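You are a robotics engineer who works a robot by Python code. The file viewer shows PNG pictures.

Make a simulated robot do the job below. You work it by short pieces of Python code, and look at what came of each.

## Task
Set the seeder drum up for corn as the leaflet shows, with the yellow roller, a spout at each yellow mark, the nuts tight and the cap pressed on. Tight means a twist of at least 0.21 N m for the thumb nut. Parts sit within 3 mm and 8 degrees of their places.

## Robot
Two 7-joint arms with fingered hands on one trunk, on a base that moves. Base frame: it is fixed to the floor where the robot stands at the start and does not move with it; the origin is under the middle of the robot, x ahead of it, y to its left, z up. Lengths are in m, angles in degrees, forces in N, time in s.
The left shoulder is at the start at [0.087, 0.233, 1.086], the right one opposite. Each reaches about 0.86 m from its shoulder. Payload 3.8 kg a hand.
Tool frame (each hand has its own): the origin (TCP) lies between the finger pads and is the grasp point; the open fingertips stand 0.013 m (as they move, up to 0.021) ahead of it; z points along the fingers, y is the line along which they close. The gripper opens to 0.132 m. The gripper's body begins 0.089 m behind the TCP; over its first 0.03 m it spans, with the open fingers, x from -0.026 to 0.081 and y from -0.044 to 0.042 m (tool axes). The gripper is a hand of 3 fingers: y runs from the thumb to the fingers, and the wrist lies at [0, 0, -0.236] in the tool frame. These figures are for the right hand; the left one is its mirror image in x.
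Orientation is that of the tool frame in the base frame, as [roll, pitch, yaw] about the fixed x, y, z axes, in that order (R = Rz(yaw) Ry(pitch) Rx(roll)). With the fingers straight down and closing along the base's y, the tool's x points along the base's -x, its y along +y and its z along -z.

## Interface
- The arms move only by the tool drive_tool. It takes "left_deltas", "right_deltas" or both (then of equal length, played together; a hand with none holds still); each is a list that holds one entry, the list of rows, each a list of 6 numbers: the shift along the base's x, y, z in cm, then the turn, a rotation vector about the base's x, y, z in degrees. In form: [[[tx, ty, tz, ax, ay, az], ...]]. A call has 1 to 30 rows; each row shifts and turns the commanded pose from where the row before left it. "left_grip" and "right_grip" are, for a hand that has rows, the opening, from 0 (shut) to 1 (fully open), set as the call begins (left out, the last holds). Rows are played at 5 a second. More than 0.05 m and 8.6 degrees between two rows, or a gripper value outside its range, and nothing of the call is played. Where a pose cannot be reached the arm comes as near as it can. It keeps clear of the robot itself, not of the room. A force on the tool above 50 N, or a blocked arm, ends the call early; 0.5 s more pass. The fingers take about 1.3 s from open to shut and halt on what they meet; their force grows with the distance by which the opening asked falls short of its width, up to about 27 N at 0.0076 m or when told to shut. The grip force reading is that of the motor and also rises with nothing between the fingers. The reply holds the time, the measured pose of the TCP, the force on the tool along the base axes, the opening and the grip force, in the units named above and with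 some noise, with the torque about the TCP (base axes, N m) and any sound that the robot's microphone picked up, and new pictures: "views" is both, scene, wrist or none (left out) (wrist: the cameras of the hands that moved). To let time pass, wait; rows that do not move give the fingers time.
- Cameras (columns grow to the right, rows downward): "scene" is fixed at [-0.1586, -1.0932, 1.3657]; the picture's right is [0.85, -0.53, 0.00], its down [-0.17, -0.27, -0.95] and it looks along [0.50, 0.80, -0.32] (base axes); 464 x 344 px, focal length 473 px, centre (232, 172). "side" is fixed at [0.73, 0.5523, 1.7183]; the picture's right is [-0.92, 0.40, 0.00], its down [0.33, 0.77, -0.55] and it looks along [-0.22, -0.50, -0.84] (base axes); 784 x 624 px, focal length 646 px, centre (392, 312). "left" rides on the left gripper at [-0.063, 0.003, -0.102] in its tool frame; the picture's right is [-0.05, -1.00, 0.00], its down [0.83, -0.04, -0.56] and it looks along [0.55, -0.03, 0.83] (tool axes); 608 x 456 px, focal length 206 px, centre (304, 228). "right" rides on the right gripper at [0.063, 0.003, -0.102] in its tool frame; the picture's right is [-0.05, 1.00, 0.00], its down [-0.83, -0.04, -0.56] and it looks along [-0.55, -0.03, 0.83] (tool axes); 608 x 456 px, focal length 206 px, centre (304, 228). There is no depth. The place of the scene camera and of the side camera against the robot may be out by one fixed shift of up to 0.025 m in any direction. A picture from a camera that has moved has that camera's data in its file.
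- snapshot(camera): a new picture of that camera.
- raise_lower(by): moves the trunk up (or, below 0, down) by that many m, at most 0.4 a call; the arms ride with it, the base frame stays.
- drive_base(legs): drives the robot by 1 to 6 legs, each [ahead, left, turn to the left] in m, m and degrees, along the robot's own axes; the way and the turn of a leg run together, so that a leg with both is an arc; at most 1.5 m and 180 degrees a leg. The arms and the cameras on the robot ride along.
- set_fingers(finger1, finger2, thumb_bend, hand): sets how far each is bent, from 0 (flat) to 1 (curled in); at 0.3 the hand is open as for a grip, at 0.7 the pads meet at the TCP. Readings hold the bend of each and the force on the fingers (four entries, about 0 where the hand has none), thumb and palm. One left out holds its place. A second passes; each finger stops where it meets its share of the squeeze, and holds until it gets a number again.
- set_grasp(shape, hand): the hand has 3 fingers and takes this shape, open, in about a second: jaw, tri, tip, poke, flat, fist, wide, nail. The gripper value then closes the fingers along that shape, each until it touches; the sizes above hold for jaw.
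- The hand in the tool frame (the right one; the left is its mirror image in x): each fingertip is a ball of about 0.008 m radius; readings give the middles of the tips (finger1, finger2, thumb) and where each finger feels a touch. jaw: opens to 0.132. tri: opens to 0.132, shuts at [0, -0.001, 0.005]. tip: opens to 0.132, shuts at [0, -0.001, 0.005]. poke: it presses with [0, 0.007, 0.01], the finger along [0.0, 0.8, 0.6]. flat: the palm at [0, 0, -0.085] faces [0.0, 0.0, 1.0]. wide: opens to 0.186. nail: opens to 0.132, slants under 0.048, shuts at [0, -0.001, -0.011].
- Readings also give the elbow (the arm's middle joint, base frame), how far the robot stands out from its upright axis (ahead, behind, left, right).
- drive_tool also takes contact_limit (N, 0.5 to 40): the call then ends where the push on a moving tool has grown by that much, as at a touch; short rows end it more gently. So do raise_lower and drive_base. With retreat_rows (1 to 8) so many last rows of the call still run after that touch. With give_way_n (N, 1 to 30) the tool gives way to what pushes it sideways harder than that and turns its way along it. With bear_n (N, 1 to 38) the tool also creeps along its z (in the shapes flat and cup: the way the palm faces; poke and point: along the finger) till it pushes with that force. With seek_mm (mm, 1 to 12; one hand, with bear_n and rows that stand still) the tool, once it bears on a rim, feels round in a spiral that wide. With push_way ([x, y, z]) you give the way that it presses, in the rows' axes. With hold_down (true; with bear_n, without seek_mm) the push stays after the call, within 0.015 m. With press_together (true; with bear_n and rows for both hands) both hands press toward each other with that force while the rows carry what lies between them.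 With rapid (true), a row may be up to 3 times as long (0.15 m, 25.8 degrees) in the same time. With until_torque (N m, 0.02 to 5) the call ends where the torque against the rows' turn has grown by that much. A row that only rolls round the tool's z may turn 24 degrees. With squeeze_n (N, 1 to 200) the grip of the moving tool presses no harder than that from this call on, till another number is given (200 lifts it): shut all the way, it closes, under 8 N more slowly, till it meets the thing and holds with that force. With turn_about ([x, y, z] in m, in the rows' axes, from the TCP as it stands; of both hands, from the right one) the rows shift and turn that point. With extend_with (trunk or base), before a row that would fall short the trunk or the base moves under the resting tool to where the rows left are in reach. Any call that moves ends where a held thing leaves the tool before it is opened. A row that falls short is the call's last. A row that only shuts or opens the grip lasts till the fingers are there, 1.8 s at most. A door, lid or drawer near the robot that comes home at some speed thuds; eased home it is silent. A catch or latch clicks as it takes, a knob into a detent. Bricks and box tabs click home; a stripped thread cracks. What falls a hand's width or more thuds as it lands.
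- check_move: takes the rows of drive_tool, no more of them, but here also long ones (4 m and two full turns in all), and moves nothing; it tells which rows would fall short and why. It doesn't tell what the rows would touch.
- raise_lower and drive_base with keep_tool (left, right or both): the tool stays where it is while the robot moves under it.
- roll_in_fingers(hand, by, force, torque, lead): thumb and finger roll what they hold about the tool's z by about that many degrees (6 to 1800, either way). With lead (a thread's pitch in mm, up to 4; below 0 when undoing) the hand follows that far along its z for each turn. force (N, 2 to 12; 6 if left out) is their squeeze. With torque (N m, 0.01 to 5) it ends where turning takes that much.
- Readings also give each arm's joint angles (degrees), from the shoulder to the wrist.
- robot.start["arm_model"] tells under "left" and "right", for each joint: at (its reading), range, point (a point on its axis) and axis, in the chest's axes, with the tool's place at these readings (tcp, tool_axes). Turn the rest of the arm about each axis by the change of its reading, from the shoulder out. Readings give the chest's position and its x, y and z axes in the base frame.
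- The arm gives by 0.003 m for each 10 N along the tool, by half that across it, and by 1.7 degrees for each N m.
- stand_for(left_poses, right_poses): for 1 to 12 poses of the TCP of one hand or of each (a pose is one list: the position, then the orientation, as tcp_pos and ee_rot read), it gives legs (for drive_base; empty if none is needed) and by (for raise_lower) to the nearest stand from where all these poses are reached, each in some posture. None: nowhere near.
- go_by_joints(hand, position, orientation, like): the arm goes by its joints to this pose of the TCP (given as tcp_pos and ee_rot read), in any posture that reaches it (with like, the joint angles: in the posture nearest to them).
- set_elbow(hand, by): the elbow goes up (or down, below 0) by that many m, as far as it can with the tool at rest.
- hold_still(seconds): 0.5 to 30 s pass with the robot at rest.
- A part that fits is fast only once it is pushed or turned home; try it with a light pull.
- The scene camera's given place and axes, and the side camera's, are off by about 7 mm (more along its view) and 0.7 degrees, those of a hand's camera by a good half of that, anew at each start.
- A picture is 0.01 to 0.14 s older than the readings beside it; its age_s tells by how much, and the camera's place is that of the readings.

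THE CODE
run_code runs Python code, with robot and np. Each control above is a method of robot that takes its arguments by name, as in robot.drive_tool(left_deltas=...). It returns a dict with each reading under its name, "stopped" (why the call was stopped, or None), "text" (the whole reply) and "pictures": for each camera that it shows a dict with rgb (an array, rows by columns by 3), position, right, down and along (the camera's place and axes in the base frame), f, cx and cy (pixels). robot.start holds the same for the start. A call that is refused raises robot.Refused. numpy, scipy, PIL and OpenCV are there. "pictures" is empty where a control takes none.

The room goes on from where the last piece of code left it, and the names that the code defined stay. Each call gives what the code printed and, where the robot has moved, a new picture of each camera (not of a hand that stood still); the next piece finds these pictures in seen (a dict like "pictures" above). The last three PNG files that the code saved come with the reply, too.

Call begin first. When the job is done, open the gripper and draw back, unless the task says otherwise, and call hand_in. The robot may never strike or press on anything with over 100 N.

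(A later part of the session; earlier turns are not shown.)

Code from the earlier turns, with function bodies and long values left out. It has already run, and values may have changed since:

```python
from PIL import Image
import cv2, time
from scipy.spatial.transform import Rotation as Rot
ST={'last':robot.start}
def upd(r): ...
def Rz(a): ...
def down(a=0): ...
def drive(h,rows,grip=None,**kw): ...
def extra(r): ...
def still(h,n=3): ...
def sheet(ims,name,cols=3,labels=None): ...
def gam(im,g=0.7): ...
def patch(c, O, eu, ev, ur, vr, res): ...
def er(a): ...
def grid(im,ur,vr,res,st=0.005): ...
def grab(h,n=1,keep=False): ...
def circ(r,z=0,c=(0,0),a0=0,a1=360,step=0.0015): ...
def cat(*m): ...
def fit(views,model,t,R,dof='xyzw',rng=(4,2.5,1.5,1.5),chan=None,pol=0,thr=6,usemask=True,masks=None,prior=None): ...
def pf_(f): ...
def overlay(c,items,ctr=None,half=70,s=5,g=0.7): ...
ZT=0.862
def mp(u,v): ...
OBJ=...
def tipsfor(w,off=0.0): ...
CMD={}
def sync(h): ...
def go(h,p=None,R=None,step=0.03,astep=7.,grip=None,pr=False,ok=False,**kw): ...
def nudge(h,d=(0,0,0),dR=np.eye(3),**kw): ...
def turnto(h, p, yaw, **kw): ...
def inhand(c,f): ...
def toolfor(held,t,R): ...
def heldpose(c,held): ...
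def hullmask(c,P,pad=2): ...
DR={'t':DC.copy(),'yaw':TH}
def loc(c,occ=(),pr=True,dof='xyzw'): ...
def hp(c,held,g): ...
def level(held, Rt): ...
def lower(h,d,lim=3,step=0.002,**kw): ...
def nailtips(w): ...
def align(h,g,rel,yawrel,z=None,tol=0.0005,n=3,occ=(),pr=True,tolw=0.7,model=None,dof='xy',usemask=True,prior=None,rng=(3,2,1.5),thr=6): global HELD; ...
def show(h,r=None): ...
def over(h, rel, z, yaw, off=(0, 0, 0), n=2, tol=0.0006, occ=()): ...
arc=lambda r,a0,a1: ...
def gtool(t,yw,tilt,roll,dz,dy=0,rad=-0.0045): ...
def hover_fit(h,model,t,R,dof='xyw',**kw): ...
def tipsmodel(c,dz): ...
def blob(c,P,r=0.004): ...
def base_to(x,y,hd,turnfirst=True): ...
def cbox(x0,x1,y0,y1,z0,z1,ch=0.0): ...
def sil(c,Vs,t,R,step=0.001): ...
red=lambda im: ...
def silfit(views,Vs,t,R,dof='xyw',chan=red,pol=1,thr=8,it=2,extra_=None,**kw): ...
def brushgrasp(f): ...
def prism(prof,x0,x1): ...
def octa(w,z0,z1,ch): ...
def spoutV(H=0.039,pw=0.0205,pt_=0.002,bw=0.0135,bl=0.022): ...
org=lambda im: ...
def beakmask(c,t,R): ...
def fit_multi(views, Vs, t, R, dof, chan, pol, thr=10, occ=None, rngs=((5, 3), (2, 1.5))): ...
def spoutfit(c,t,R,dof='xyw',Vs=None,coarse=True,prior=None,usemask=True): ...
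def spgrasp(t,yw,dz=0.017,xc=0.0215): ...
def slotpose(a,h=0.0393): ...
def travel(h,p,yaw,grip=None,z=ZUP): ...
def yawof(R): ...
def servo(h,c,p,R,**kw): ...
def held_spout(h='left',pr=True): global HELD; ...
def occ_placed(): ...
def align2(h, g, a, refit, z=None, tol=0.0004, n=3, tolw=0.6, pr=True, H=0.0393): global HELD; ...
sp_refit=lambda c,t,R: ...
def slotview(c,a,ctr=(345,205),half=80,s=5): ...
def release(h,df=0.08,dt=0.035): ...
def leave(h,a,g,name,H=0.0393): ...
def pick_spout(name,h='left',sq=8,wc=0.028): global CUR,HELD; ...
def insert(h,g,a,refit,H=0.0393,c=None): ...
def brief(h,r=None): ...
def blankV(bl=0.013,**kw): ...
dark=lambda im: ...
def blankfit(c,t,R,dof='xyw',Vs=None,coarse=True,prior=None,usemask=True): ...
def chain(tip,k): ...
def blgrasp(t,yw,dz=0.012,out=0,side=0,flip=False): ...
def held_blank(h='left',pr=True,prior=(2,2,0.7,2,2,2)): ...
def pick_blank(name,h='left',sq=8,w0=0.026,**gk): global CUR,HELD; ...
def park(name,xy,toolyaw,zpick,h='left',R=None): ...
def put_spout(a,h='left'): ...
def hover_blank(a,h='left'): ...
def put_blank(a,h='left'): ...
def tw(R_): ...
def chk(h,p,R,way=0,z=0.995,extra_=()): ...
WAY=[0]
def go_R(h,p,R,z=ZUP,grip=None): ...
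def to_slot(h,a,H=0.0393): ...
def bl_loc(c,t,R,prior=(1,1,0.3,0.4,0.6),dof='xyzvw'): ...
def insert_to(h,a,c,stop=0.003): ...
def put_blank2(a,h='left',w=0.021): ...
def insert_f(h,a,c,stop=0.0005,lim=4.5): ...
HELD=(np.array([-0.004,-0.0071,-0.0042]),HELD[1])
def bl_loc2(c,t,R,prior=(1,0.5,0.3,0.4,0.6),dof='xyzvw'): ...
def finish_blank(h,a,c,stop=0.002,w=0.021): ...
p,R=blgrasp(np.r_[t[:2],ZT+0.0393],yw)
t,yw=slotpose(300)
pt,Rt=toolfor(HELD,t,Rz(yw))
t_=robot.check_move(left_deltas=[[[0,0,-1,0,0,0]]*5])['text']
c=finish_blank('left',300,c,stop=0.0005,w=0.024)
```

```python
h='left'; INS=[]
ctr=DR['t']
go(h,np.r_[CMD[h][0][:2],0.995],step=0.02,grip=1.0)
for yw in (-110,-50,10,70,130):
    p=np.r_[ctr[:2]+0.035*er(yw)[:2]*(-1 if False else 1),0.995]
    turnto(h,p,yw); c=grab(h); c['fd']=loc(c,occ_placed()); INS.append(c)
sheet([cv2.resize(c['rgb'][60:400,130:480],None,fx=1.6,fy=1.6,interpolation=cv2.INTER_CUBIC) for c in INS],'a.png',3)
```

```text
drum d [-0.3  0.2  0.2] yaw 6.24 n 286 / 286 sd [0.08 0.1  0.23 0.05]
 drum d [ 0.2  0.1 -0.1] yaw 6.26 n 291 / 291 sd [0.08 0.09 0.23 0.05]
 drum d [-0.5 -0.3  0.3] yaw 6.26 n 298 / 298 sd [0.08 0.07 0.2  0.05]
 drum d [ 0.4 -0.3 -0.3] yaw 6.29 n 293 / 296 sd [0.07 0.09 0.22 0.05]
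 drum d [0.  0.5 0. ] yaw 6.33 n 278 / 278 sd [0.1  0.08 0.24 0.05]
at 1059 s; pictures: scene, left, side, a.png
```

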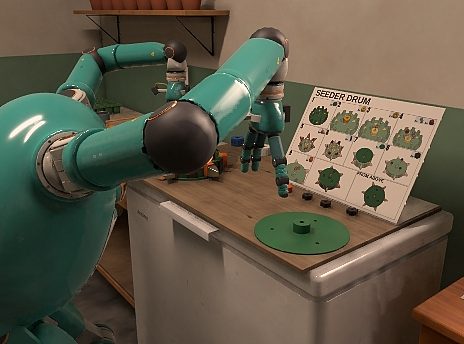

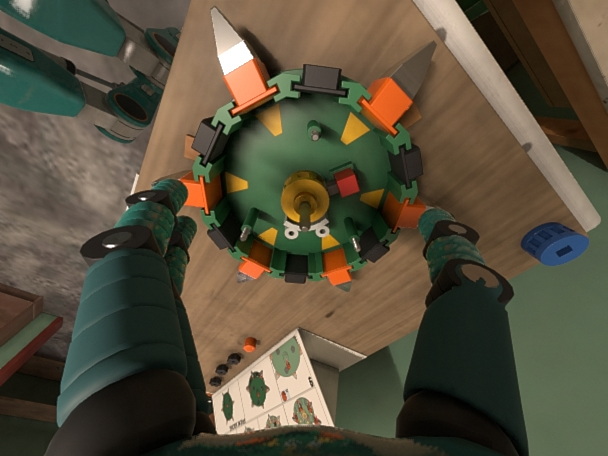

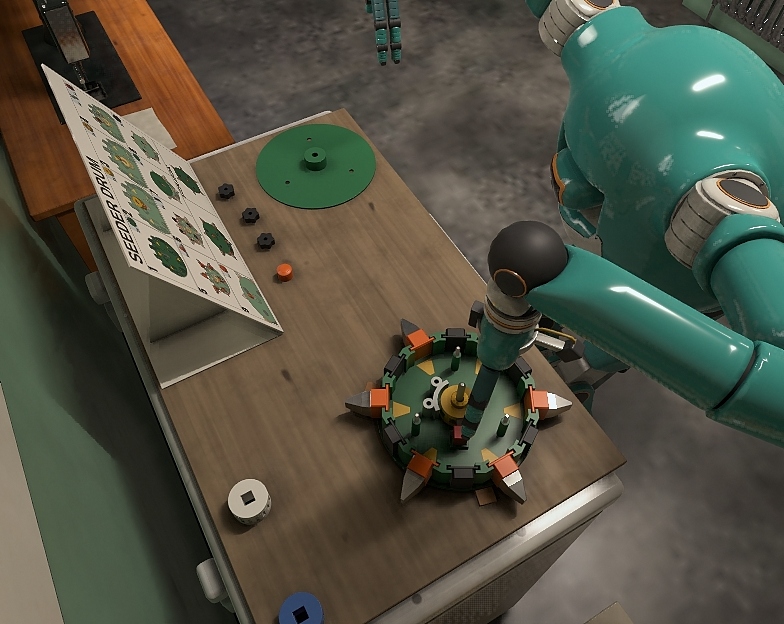

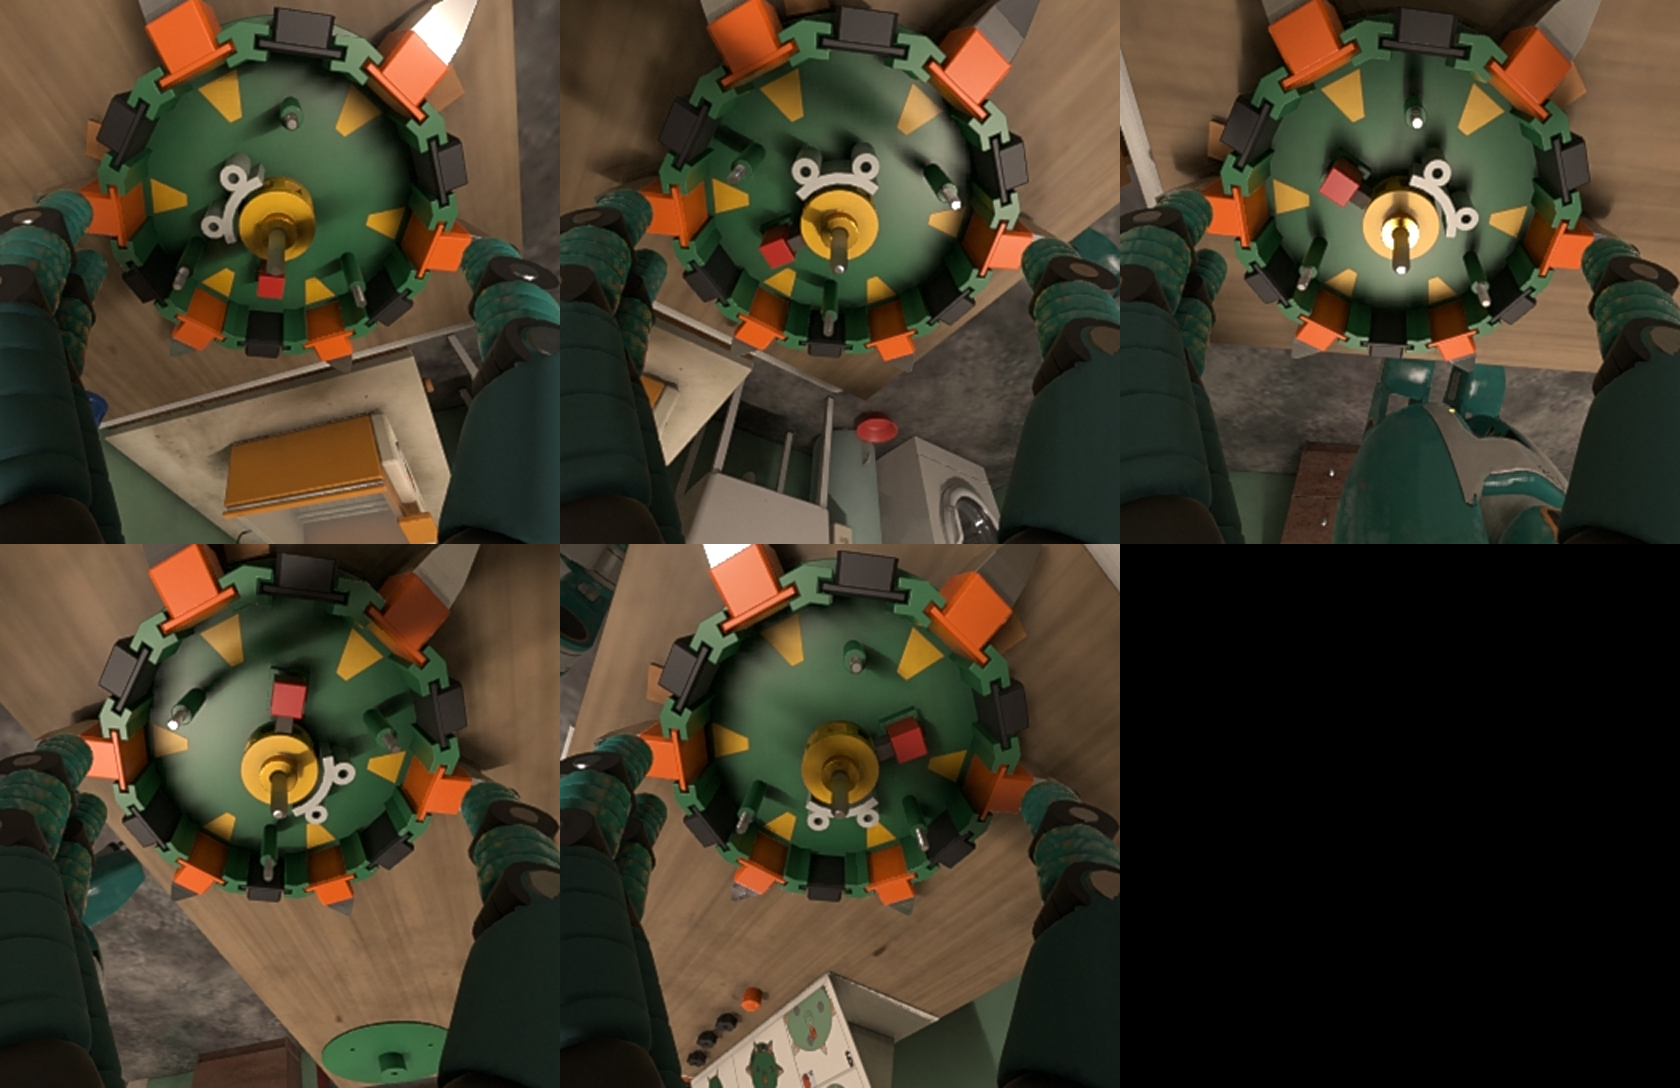

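```python
def drumcam(c,fd):
    # camera expressed so that the drum lies at its nominal pose
    c2=dict(c); Q=Rz(DR['yaw'])@fd['R'].T
    c2['C']=DR['t']+Q@(c['C']-fd['t']); c2['RC']=Q@c['RC']; return c2
IV=[drumcam(c,c['fd']) for c in INS]
def stack(O,w,res,views):
    L=[]
    for c in views:
        im,mk=patch(c,O,er(DR['yaw']-90),er(DR['yaw']),(-w,w),(-w,w),res); im=im.astype(np.float32); im[~mk]=np.nan; L.append(im)
    return np.array(L)
S=stack(DR['t']+[0,0,0.0393],0.125,0.00025,IV); Image.fromarray(gam(np.nan_to_num(np.nanmean(S,0)).clip(0,255).astype(np.uint8))).save('a.png')
def height(xy,w,hs,chan=lambda im: np.log(im+20)-np.log(im+20).mean(-1,keepdims=True),rad=None):
    sc=[]
    for hh in hs:
        S=chan(stack(np.r_[xy,DR['t'][2]+hh],w,0.0004,IV)); v=np.nanvar(S,0).sum(-1); sc.append(np.nanmean(v))
    sc=np.array(sc); return hs[sc.argmin()]*1000
hs=np.arange(0.026,0.046,0.0005)
for a in range(30,360,60): print('spout',a,height((DR['t']+er(DR['yaw']+a)*0.100)[:2],0.022,hs))
print('brush',height(OBJ['brush'][1][:2],0.011,hs),OBJ['brush'][1]-DR['t'])
print('guide',OBJ['guide'][1]-DR['t'])
```

```text
spout 30 38.50000000000001
spout 90 38.50000000000001
spout 150 39.00000000000001
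spout 210 39.00000000000001
spout 270 38.00000000000001
spout 330 38.00000000000001
brush 29.0 [0.0185 0.0421 0.032 ]
guide [ 0.0271 -0.0264  0.0298]
at 1059 s; pictures: a.png
```

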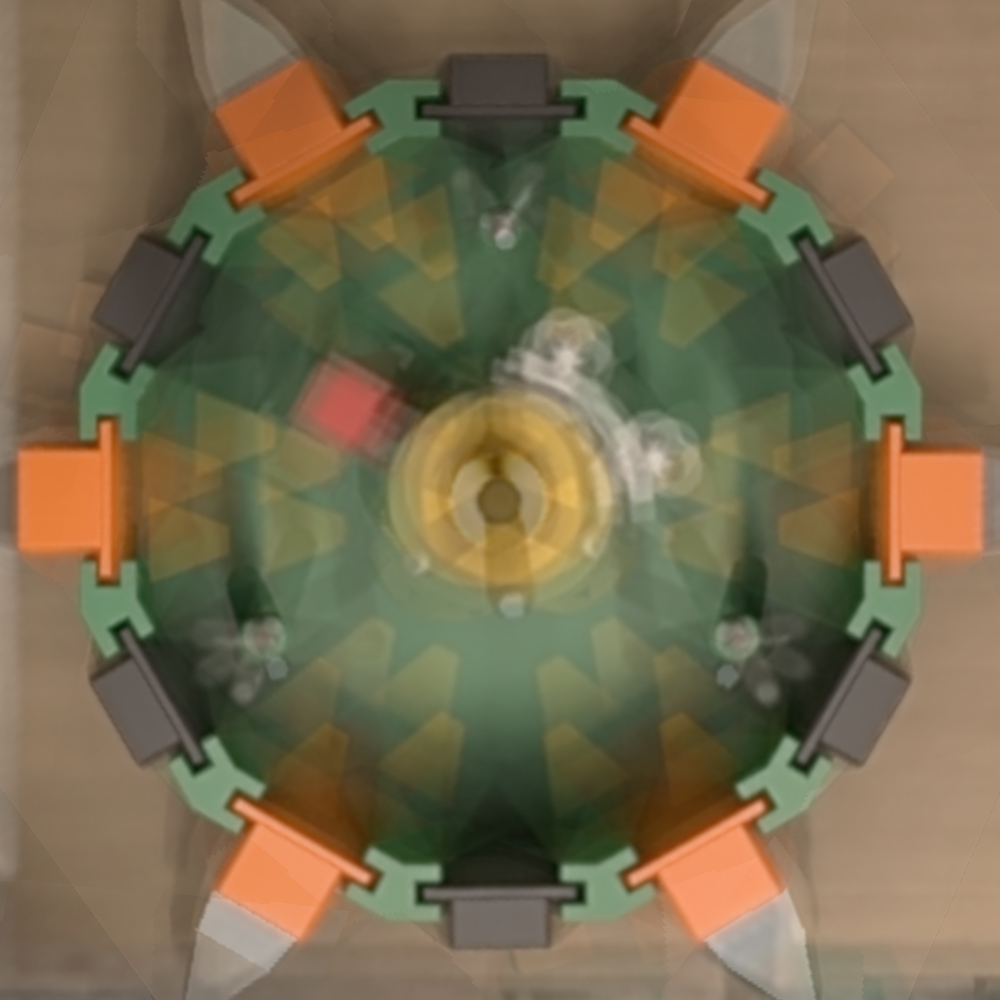

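```python
turnto('left',[0.46,0.04,1.05],60)
print(ST['last']['text'][:2500])
def ps(p,y): 
    return list(map(float,p))+list(map(float,Rot.from_matrix(down(y)).as_euler('xyz',degrees=True)))
studs=[DR['t']+0.068*er(DR['yaw']+a) for a in (0,120,240)]; print(np.array(studs).round(4))
print(robot.stand_for(right_poses=[ps([0.494,-0.322,0.875],0),ps([0.6675,-0.313,0.862],0),ps([0.4776,0.2261,1.0],0)]+[ps(s+[0,0,0.05],0) for s in studs]))
print([ (k,v) for k,v in OBJ.items() if v[0] not in ('spout','blank')])
```

```text
time_s: 1061.6
left_tcp_pos: [0.4601, 0.0423, 1.05]
left_ee_rot: [179.6, 0.3, -120.5]
left_contact_force: [-1.1, 0.6, 0.1]
left_wrist_torque: [-0.02, 0.0, 0.01]
left_width: 0.1308
left_grip_force: 0.0
left_shape: jaw
left_bend: [0.3, 0.3, 0.31]
left_finger forces: [0.0, 0.0, 0.1, 0.0, 0.0, 0.0]
left_fingertips: [[-0.0123, 0.074, 0.0056], [0.0121, 0.0745, 0.0055], [-0.0004, -0.0765, 0.0042]]
left_joint angles: [137.1, 65.0, -77.8, 104.5, -62.3, 98.5, 51.8]
left_elbow: [0.3951, 0.3257, 1.2306]
right_tcp_pos: [0.332, -0.3956, 1.0493]
right_ee_rot: [-179.8, 0.3, 169.8]
right_contact_force: [0.2, 0.4, -0.3]
right_wrist_torque: [0.0, 0.01, -0.04]
right_width: 0.1317
right_grip_force: 0.1
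right_shape: jaw
right_bend: [0.3, 0.3, 0.3]
right_finger forces: [0.0, 0.0, 0.0, 0.0, 0.1, 0.0]
right_fingertips: [[0.0123, 0.074, 0.0044], [-0.0114, 0.0741, 0.005], [-0.0008, -0.0746, 0.0049]]
right_joint angles: [129.5, 100.4, -73.4, 115.1, 116.9, -105.4, -42.7]
right_elbow: [0.0944, -0.543, 1.1961]
left joints allow a turn about the tool's z of: [230.0, -130.0]
trunk travel left (down, up): [-0.374, 0.107]
robot x, y, heading: [-0.0022, 0.0027, -10.3]
stands out: [0.532, 0.28, 0.451, 0.594]
chest position: [0.0374, -0.005, 1.076]
chest axes: [[0.8796, -0.1608, -0.4478], [0.1798, 0.9837, 0.0001], [0.4405, -0.0806, 0.8941]]
[[0.5452 0.2336 0.87  ]
 [0.4373 0.2809 0.87  ]
 [0.4503 0.1638 0.87  ]]
{'stopped': None, 'text': 'legs: [[0.0, 0.0, 60.0]]\nby: 0.0', 'legs': [[0.0, 0.0, 60.0]], 'by': 0.0, 'pictures': {}}
[('drum', ('drum', array([0.478 , 0.2261, 0.87  ]), 6.35)), ('roller', ('roller', array([0.478 , 0.2261, 0.9   ]), 6.35)), ('white', ('roller', array([0.7812, 0.2388, 0.892 ]), 0)), ('blue', ('roller', array([0.766, 0.397, 0.892]), 0)), ('brush', ('brush', array([0.4961, 0.2682, 0.902 ]), 246.3)), ('guide', ('guide', array([0.5047, 0.1997, 0.8998]), -43.03)), ('nut', ('nut', array([0.4776, 0.2261, 0.908 ]), 0)), ('cap', ('cap', array([ 0.6255, -0.0997,  0.88  ]), 0)), ('cover', ('cover', array([ 0.494, -0.322,  0.865]), 0)), ('k0', ('knob', array([ 0.6364, -0.173 ,  0.874 ]), 0)), ('k1', ('knob', array([ 0.644, -0.239,  0.874]), 0)), ('k2', ('knob', array([ 0.6675, -0.313 ,  0.874 ]), 0))]
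at 1062 s; pictures: scene, left, side
```

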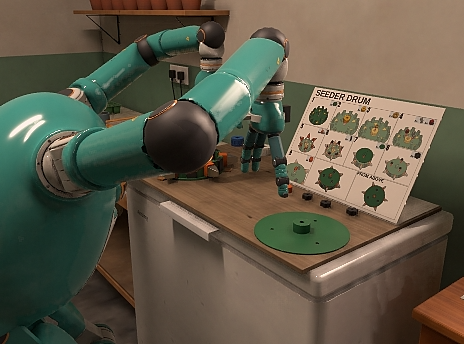

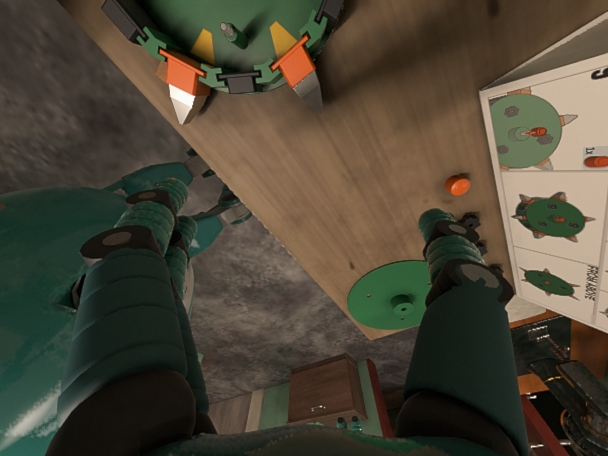

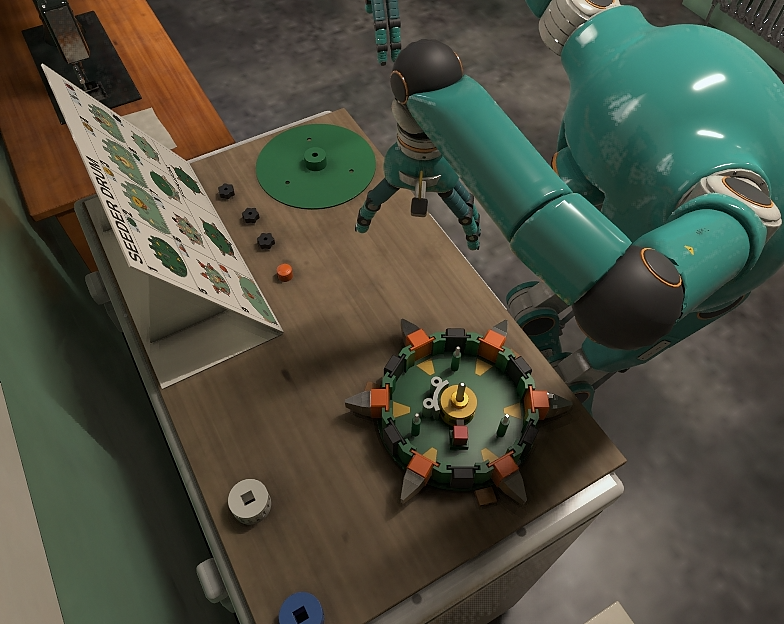

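```python
r=upd(robot.drive_base(legs=[[0,0,32.0]])); print(r['robot x, y, heading'],r['stopped'],extra(r)); sync('left'); sync('right'); brief('left'); brief('right'); print(r['chest position'],r['right_joint angles'])
```

```text
[-0.0004, 0.005, 21.8] None {}
 [left] [0.3672, 0.2844, 1.0489] z 1.0489 yaw 92.3 F [0.2, 1.4, -0.5] T [0.01, 0.01, 0.03] w 0.1308 g 0.0 q7 51.9  
 [right] [0.4937, -0.1525, 1.05] z 1.0500 yaw 22.3 F [-0.1, 0.1, 0.5] T [-0.02, -0.02, 0.02] w 0.1317 g 0.1 q7 -42.7  
[0.0352, 0.0183, 1.076] [129.5, 100.4, -73.4, 115.1, 116.9, -105.4, -42.7]
at 1064 s; pictures: scene, right, left, side
```

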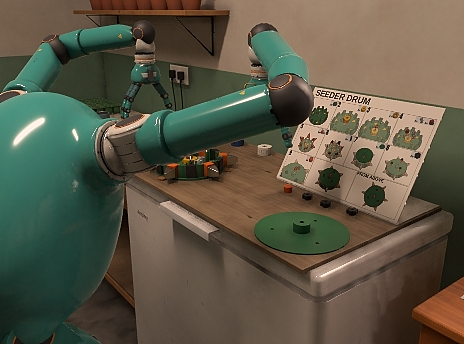

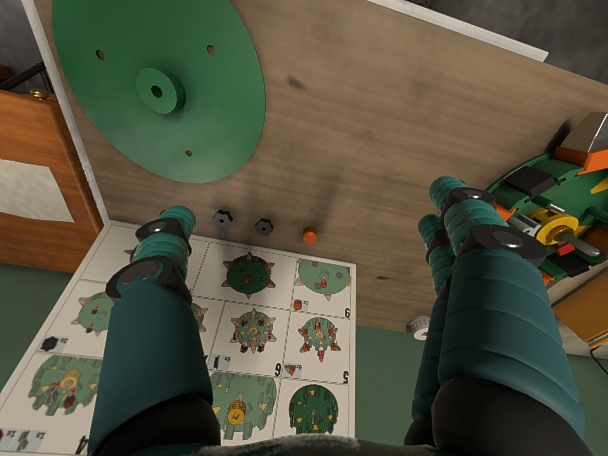

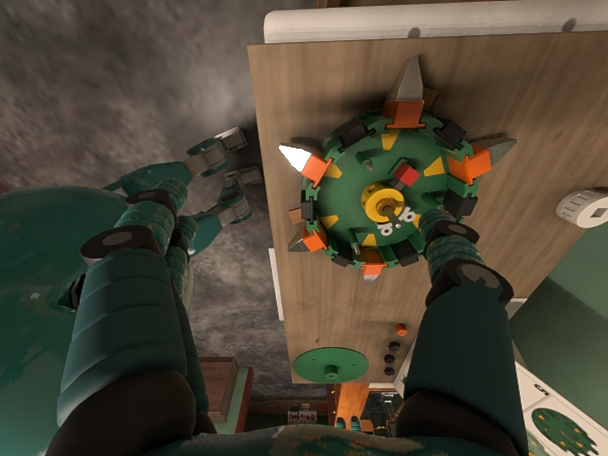

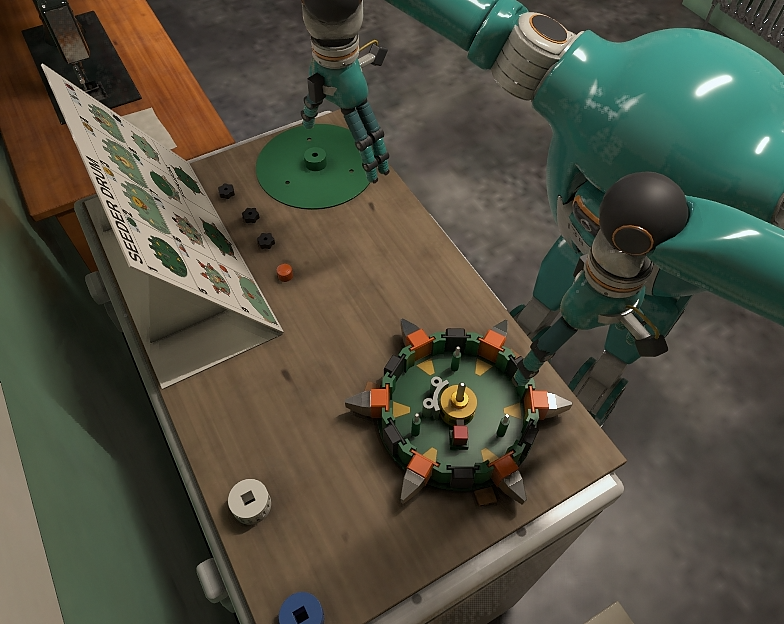

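```python
cl=grab('left'); loc(cl,occ_placed())
h='right'; CV=[]; CC=np.array([0.494,-0.322,0.865])
for yw in (20,80,140,-40):
    p=np.r_[CC[:2]-0.02*er(yw)[:2],0.96]
    t_=chk(h,p,down(yw),z=0.96); assert 'every row' in t_,t_
    turnto(h,p,yw); c=grab(h); CV.append(c); print(c['q'])
sheet([c['rgb'] for c in CV],'a.png',2)
```

```text
drum d [-0.1  0.2 -0.3] yaw 6.21 n 233 / 233 sd [0.2  0.18 0.37 0.07]
[117.9, 131.3, -83.7, 120.4, 108.5, -93.5, -72.1]
[123.3, 129.9, -88.6, 116.0, 106.3, -95.5, -135.0]
Traceback (most recent call last):
  File "code135", line 5, in <module>
    t_=chk(h,p,down(yw),z=0.96); assert 'every row' in t_,t_
                                        ^^^^^^^^^^^^^^^^^
AssertionError: right hand would fall short: row 2, 3 (row 2: joint 1, 7 at its end (1 is at the shoulder); short by 0.006 m and 19.0 degrees; another posture of the arm reaches the last pose; with extend_with the robot looks for a place from which the rows are in reach)
right fingertips at the last pose, as now bent (base frame): [[0.471, -0.4, 0.954], [0.452, -0.385, 0.954], [0.558, -0.278, 0.955]]
at 1069 s; pictures: scene, right, side
```

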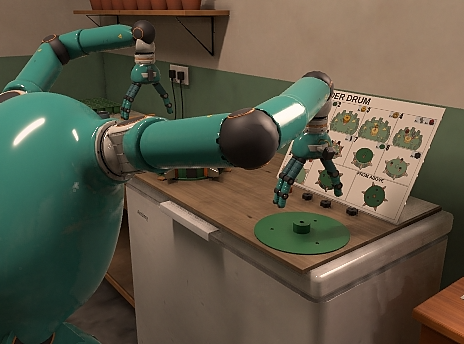

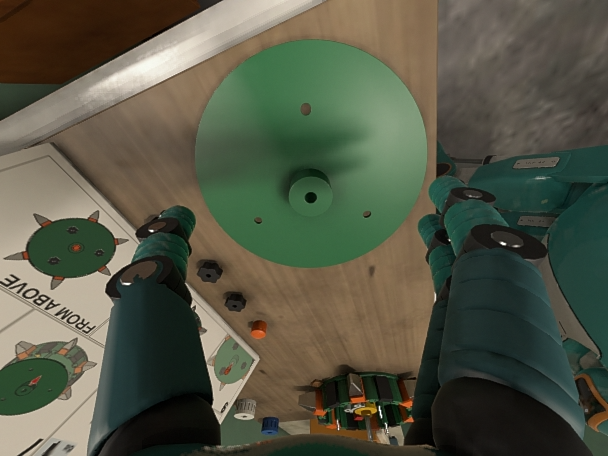

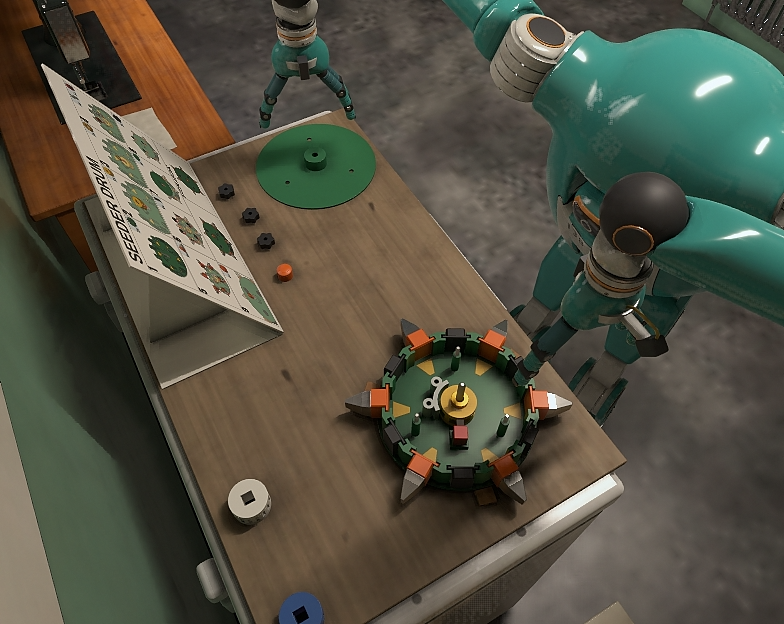

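```python
for yw in (-40,-100,-160):
    p=np.r_[CC[:2]-0.02*er(yw)[:2],0.96]
    t_=chk(h,p,down(yw),z=0.96,way=-1); assert 'every row' in t_,t_
    turnto(h,p,yw); c=grab(h); CV.append(c); print(c['q'])
def stack0(O,w,res,views):
    L=[]
    for c in views:
        im,mk=patch(c,O,er(-90),er(0),(-w,w),(-w,w),res); im=im.astype(np.float32); im[~mk]=np.nan; L.append(im)
    return np.array(L)
ims=[grid(gam(np.nan_to_num(np.nanmedian(stack0(np.r_[CC[:2],z],0.125,0.00035,CV),0)).astype(np.uint8)),(-0.125,0.125),(-0.125,0.125),0.00035,0.02) for z in (0.866,0.886)]
sheet(ims,'a.png',2)
```

```text
[114.9, 128.6, -80.4, 121.3, 109.5, -92.6, -8.7]
[112.0, 125.0, -79.2, 117.9, 109.4, -91.4, 51.0]
[106.0, 124.5, -74.6, 113.8, 110.0, -90.5, 107.3]
at 1080 s; pictures: scene, right, side, a.png
```

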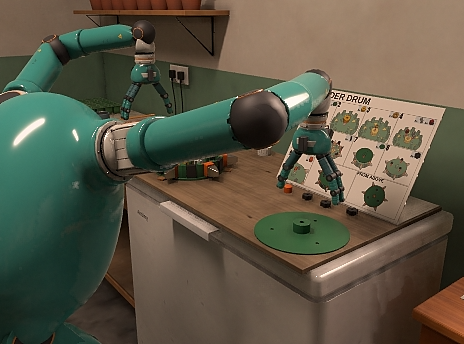

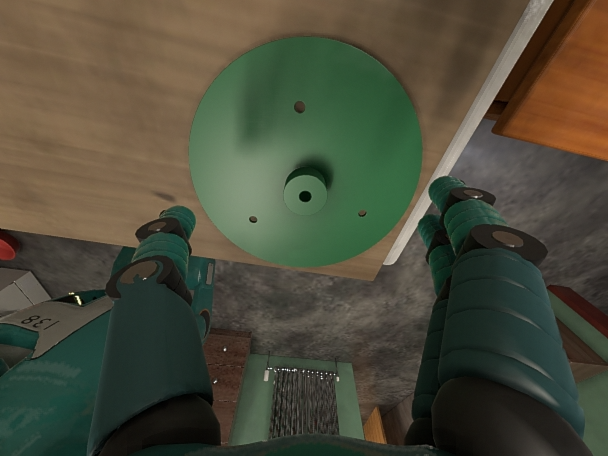

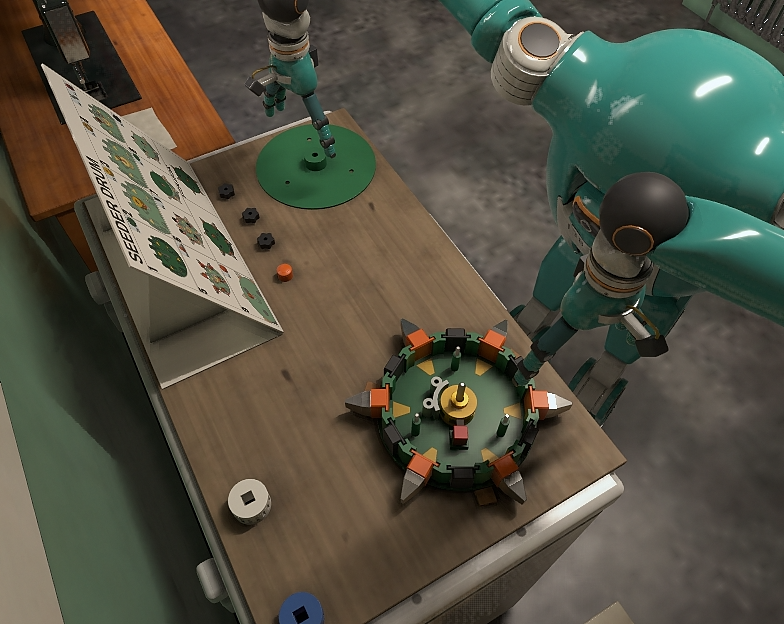

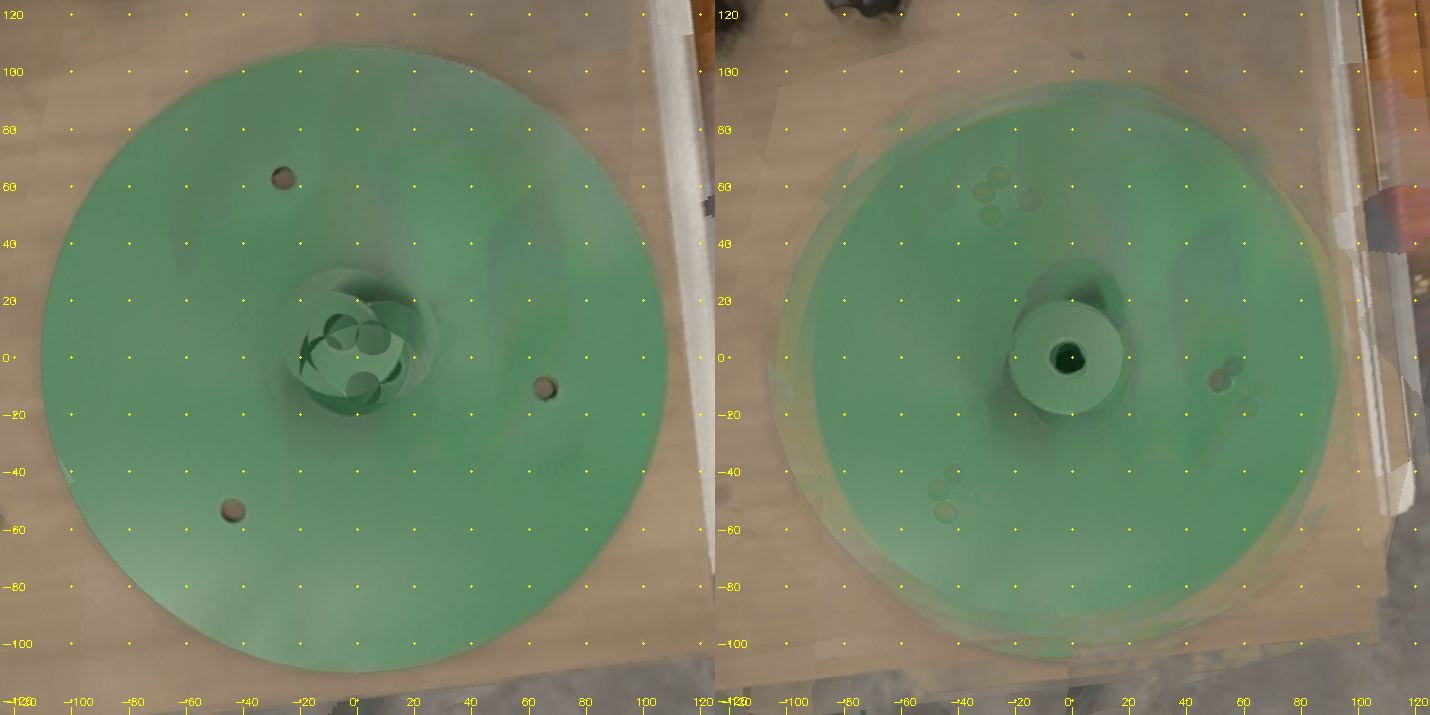

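```python
def fitcirc(views,t,rs,step=0.001,rng=(3,2,1.5),thr=3,dof='xyz'):
    best=None
    for r_ in rs:
        f=fit(views,circ(r_,step=step),t,np.eye(3),dof=dof,rng=rng,thr=thr)
        sc=f['n']/max(1,len(circ(r_,step=step)[0])*len(views))*(1-f['rms'])
        if best is None or sc>best[0]: best=(sc,r_,f)
    return best
for nm,t,rs in (('rim',[0.494,-0.321,0.866],np.arange(0.108,0.1115,0.0005)),('hub',[0.494,-0.3205,0.885],np.arange(0.0185,0.0211,0.00025)),('bore',[0.494,-0.3205,0.885],np.arange(0.005,0.0066,0.00025)),
                ('h0',[0.5565,-0.296,0.866],np.arange(0.0035,0.0048,0.00025)),('h1',[0.4405,-0.2785,0.866],np.arange(0.0035,0.0048,0.00025)),('h2',[0.4835,-0.3875,0.866],np.arange(0.0035,0.0048,0.00025))):
    sc,r_,f=fitcirc(CV,np.array(t),rs,step=0.003 if nm=='rim' else 0.001); print(nm,round(r_*1000,2),round(sc,2),pf_(f))
```

```text
rim 109.0 0.6 t [ 0.4932 -0.3206  0.8669] yaw 0.00 tilt [0. 0.] n 1015/1110 rms 0.33 sd [0.03 0.03 0.05]
hub 19.75 0.55 t [ 0.4933 -0.3207  0.888 ] yaw 0.00 tilt [0. 0.] n 558/594 rms 0.39 sd [0.05 0.05 0.1 ]
bore 5.5 0.7 t [ 0.4933 -0.3206  0.8886] yaw 0.00 tilt [0. 0.] n 168/170 rms 0.29 sd [0.08 0.08 0.19]
h0 4.25 0.64 t [ 0.5561 -0.296   0.867 ] yaw 0.00 tilt [0. 0.] n 126/130 rms 0.34 sd [0.13 0.1  0.24]
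h1 4.5 0.68 t [ 0.4404 -0.2784  0.8664] yaw 0.00 tilt [0. 0.] n 134/140 rms 0.29 sd [0.09 0.08 0.24]
h2 4.25 0.62 t [ 0.4831 -0.3875  0.8669] yaw 0.00 tilt [0. 0.] n 118/130 rms 0.32 sd [0.11 0.16 0.27]
at 1080 s; pictures: none, as the robot has not moved
```

```python
HC=0.0045
COV=dict(t=np.array([0.4933,-0.3206,0.8668]),yaw=21.4)
RIM=circ(0.109,step=0.003); HOLES=cat(*[circ(0.00425,0,c=0.0677*er(a)[:2],step=0.0008) for a in (0,120,240)]); HUB=cat(circ(0.01975,0.0215,step=0.0015),circ(0.0055,0.0215,step=0.001))
COVM=cat(RIM,HOLES,HUB)
p=np.array([0.405,0.405,0.985]); t_=chk('left',p,down(112),z=1.05); assert 'every row' in t_,t_
turnto('left',np.r_[p[:2],1.05],112); go('left',p,step=0.02); print(ST['last']['left_elbow'])
p=np.r_[DR['t'][:2],0.995]; t_=chk('right',p,down(6.3),z=1.0,way=1); print(t_[:200]); assert 'every row' in t_
go('right',np.r_[CMD['right'][0][:2],1.0]); turnto('right',[0.47,-0.1,1.0],-40); turnto('right',p,6.3)
cr=grab('right'); fr_=loc(cr,occ_placed()); print(cr['q'],cr['pf']-cr['p'])
cl=grab('left'); fl_=loc(cl,occ_placed())
```

```text
[0.1314, 0.5245, 1.1934]
every row is in reach
right fingertips at the last pose, as now bent (base frame): [[0.459, 0.298, 0.989], [0.483, 0.301, 0.989], [0.486, 0.151, 0.99]]
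 drum d [-0.2 -0.2 -0.3] yaw 6.32 n 298 / 301 sd [0.09 0.06 0.21 0.04]
[126.5, 33.7, -69.4, 74.3, 100.4, -101.1, -3.5] [-0.0007  0.      0.0006]
 drum d [ 0.9  0.5 -0.1] yaw 6.19 n 141 / 142 sd [0.3  0.63 0.51 0.14]
at 1091 s; pictures: scene, right, left, side
```

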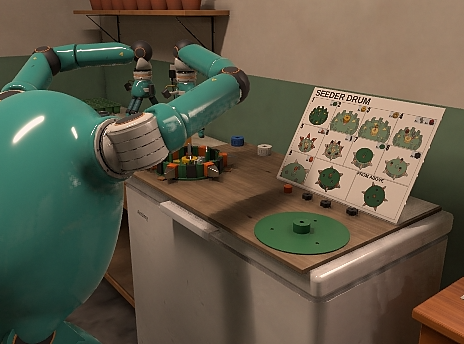

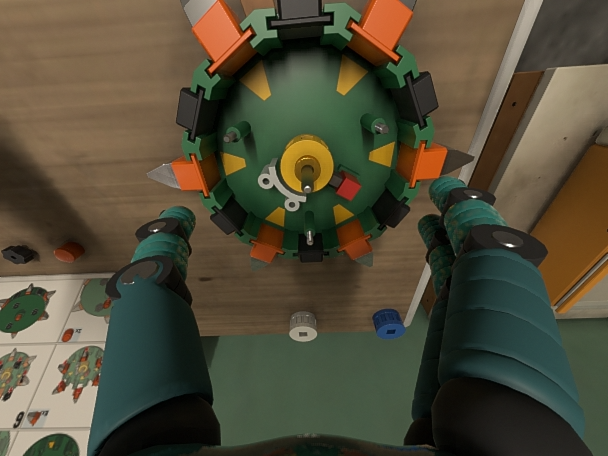

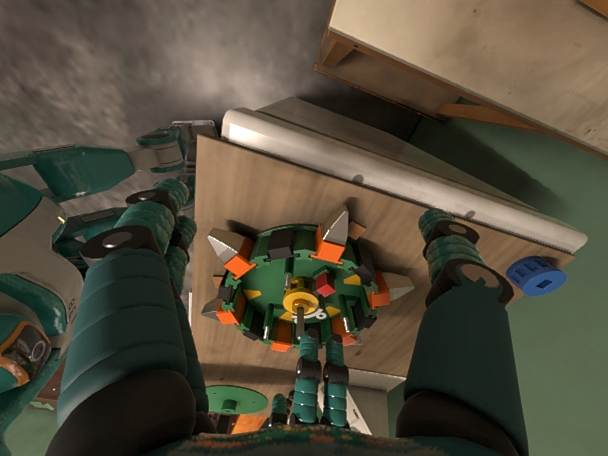

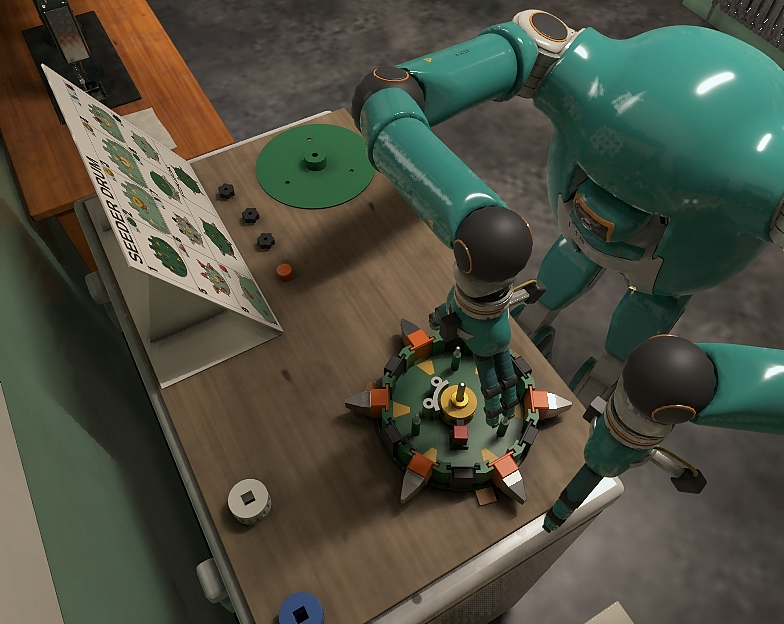

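```python
def covfit(c,t,R,dof='xyw',prior=None,M=None,rng=(3,2,1.5),masks=None):
    f=fit([c],M or COVM,t,R,dof=dof,rng=rng,thr=3,prior=prior,masks=masks); f['M']=M or COVM; return f
h='right'
R=down(21.4); p=COV['t']+[0,0,0.0153]-R[:,1]*0.001
go(h,np.r_[CMD[h][0][:2],1.0]); turnto(h,np.r_[p[:2],1.0],21.4,grip=0.062/0.132); go(h,p+[0,0,0.03],step=0.02)
c=grab(h); f=covfit(c,COV['t'],Rz(21.4)); print(pf_(f))
R=down(f['yaw']); p=f['t']+[0,0,0.0153]-R[:,1]*0.001
r=servo(h,c,p+[0,0,0.002],R,step=0.004,contact_limit=4)
c=grab(h); f=covfit(c,f['t'],f['R']); print(pf_(f),((p-c['pf'])*1000).round(1)); print(pf_(covfit(c,f['t'],f['R'],dof='xyzuvw')))
Image.fromarray(overlay(c,[(f['M'],f['t'],f['R'])],ctr=(304,170),half=200,s=2)).save('a.png')
```

```text
t [ 0.4937 -0.3215  0.8668] yaw 21.36 tilt [0. 0.] n 353/357 rms 0.26 sd [0.04 0.04 0.06]
t [ 0.4927 -0.3205  0.8668] yaw 21.36 tilt [0. 0.] n 262/343 rms 0.38 sd [0.05 0.05 0.08] [ 0.8 -1.4 -2.4]
t [ 0.493  -0.3204  0.8662] yaw 21.34 tilt [0. 0.] n 352/354 rms 0.28 sd [0.04 0.04 0.04 0.04 0.04 0.06]
at 1100 s; pictures: scene, right, side, a.png
```

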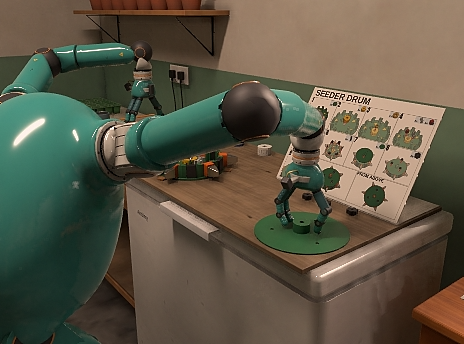

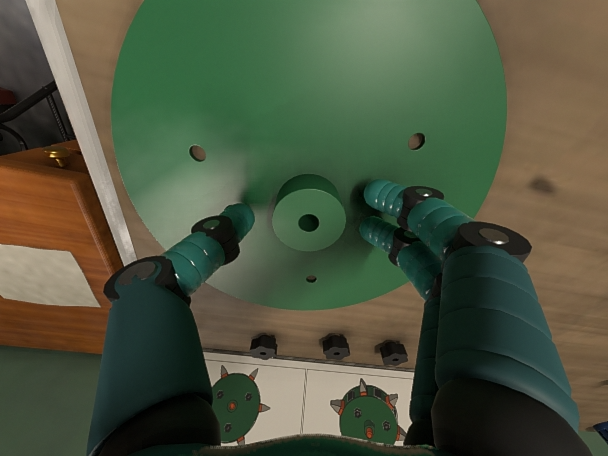

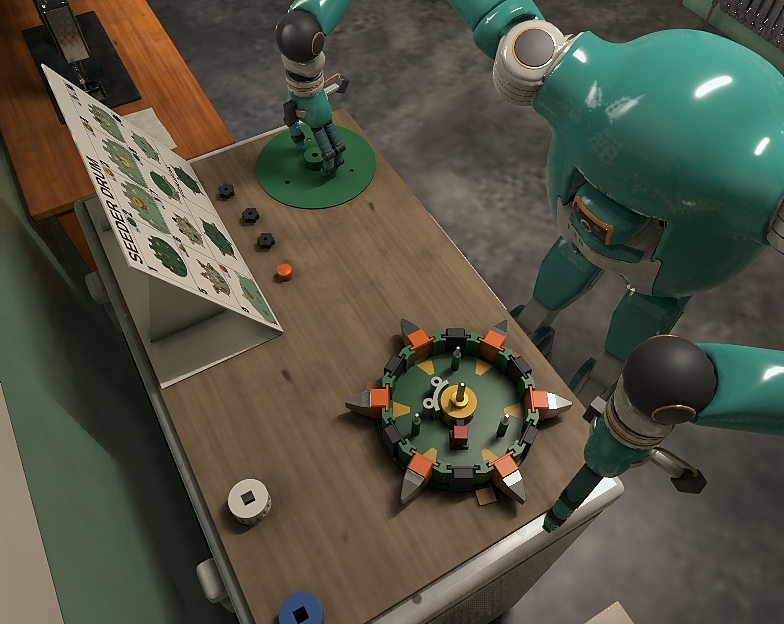

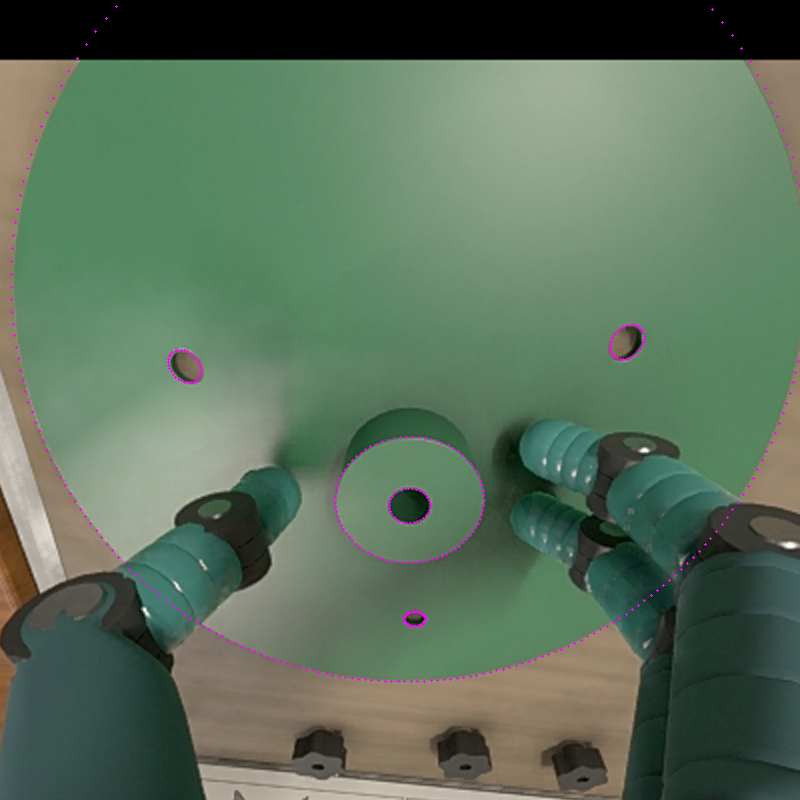

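```python
f=covfit(c,f['t'],f['R'],dof='xyzw'); R=down(f['yaw']); p=f['t']+[0,0,0.0155]-R[:,1]*0.001
r=servo(h,c,p,R,step=0.002,contact_limit=4)
c=grab(h); f=covfit(c,f['t'],f['R'],dof='xyzw'); print(pf_(f),inhand(c,f)[0]); HELD=inhand(c,f)
r=drive(h,[[0]*6]*8,0.0,squeeze_n=18); show(h); print(r.get(h+'_touch'),r[h+'_fingertips'],r[h+'_finger forces'])
def held_cov(pr=True,rng=(4,2.5,1.5)):
    global HELD
    c=grab('right'); t,R=heldpose(c,HELD); f=covfit(c,t,R,dof='xyzuvw',rng=rng); c['fit']=f
    if f['n']>200: HELD=inhand(c,f)
    if pr: print(' held',pf_(f),(inhand(c,f)[0]*1000).round(1),ST['last']['right_mean force'],ST['last']['right_finger forces'])
    return c,f
c,f=held_cov()
nudge(h,[0,0,0.012],step=0.003); c,f=held_cov()
still(h,2); c,f=held_cov()
Image.fromarray(overlay(c,[(f['M'],f['t'],f['R'])],ctr=(304,170),half=200,s=2)).save('a.png')
```

```text
t [ 0.4931 -0.3205  0.8666] yaw 21.30 tilt [0. 0.] n 342/354 rms 0.27 sd [0.04 0.03 0.04 0.06] [-0.0003  0.0021  0.0146]
z 0.8808 yaw 21.6 F [0.02, 0.04, 0.12] T [-0.02, 0.02, -0.02] w 0.0326 g 17.8 q7 -74.2  
[[0.0082, 0.0189, 0.0042], [-0.0081, 0.0202, 0.0064], [-0.0011, -0.0185, 0.0031]] [[0.0124, 0.024, 0.005], [-0.012, 0.0254, 0.0049], [0.0002, -0.0235, 0.0045]] [8.1, 8.3, 0.0, 0.1, 16.2, 0.0]
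 held t [ 0.4932 -0.3206  0.8666] yaw 21.55 tilt [ 0.1 -0.1] n 316/318 rms 0.27 sd [0.04 0.05 0.04 0.04 0.04 0.06] [-0.4  2.  14.2] [0.05, -0.47, 0.09] [8.1, 8.2, 0.1, 0.1, 16.1, 0.0]
 held t [ 0.4931 -0.3209  0.8774] yaw 21.92 tilt [-0.3  0.5] n 314/315 rms 0.24 sd [0.04 0.05 0.04 0.04 0.04 0.05] [-0.5  1.9 14.3] [0.22, -0.01, -2.75] [8.0, 7.9, 0.0, 0.1, 15.7, 0.0]
 held t [ 0.4931 -0.3209  0.8773] yaw 21.93 tilt [-0.2  0.5] n 315/317 rms 0.24 sd [0.04 0.04 0.04 0.04 0.04 0.05] [-0.5  1.9 14.3] [-0.31, -0.26, -1.97] [8.0, 7.9, 0.1, 0.0, 15.6, 0.0]
at 1108 s; pictures: scene, right, side, a.png
```

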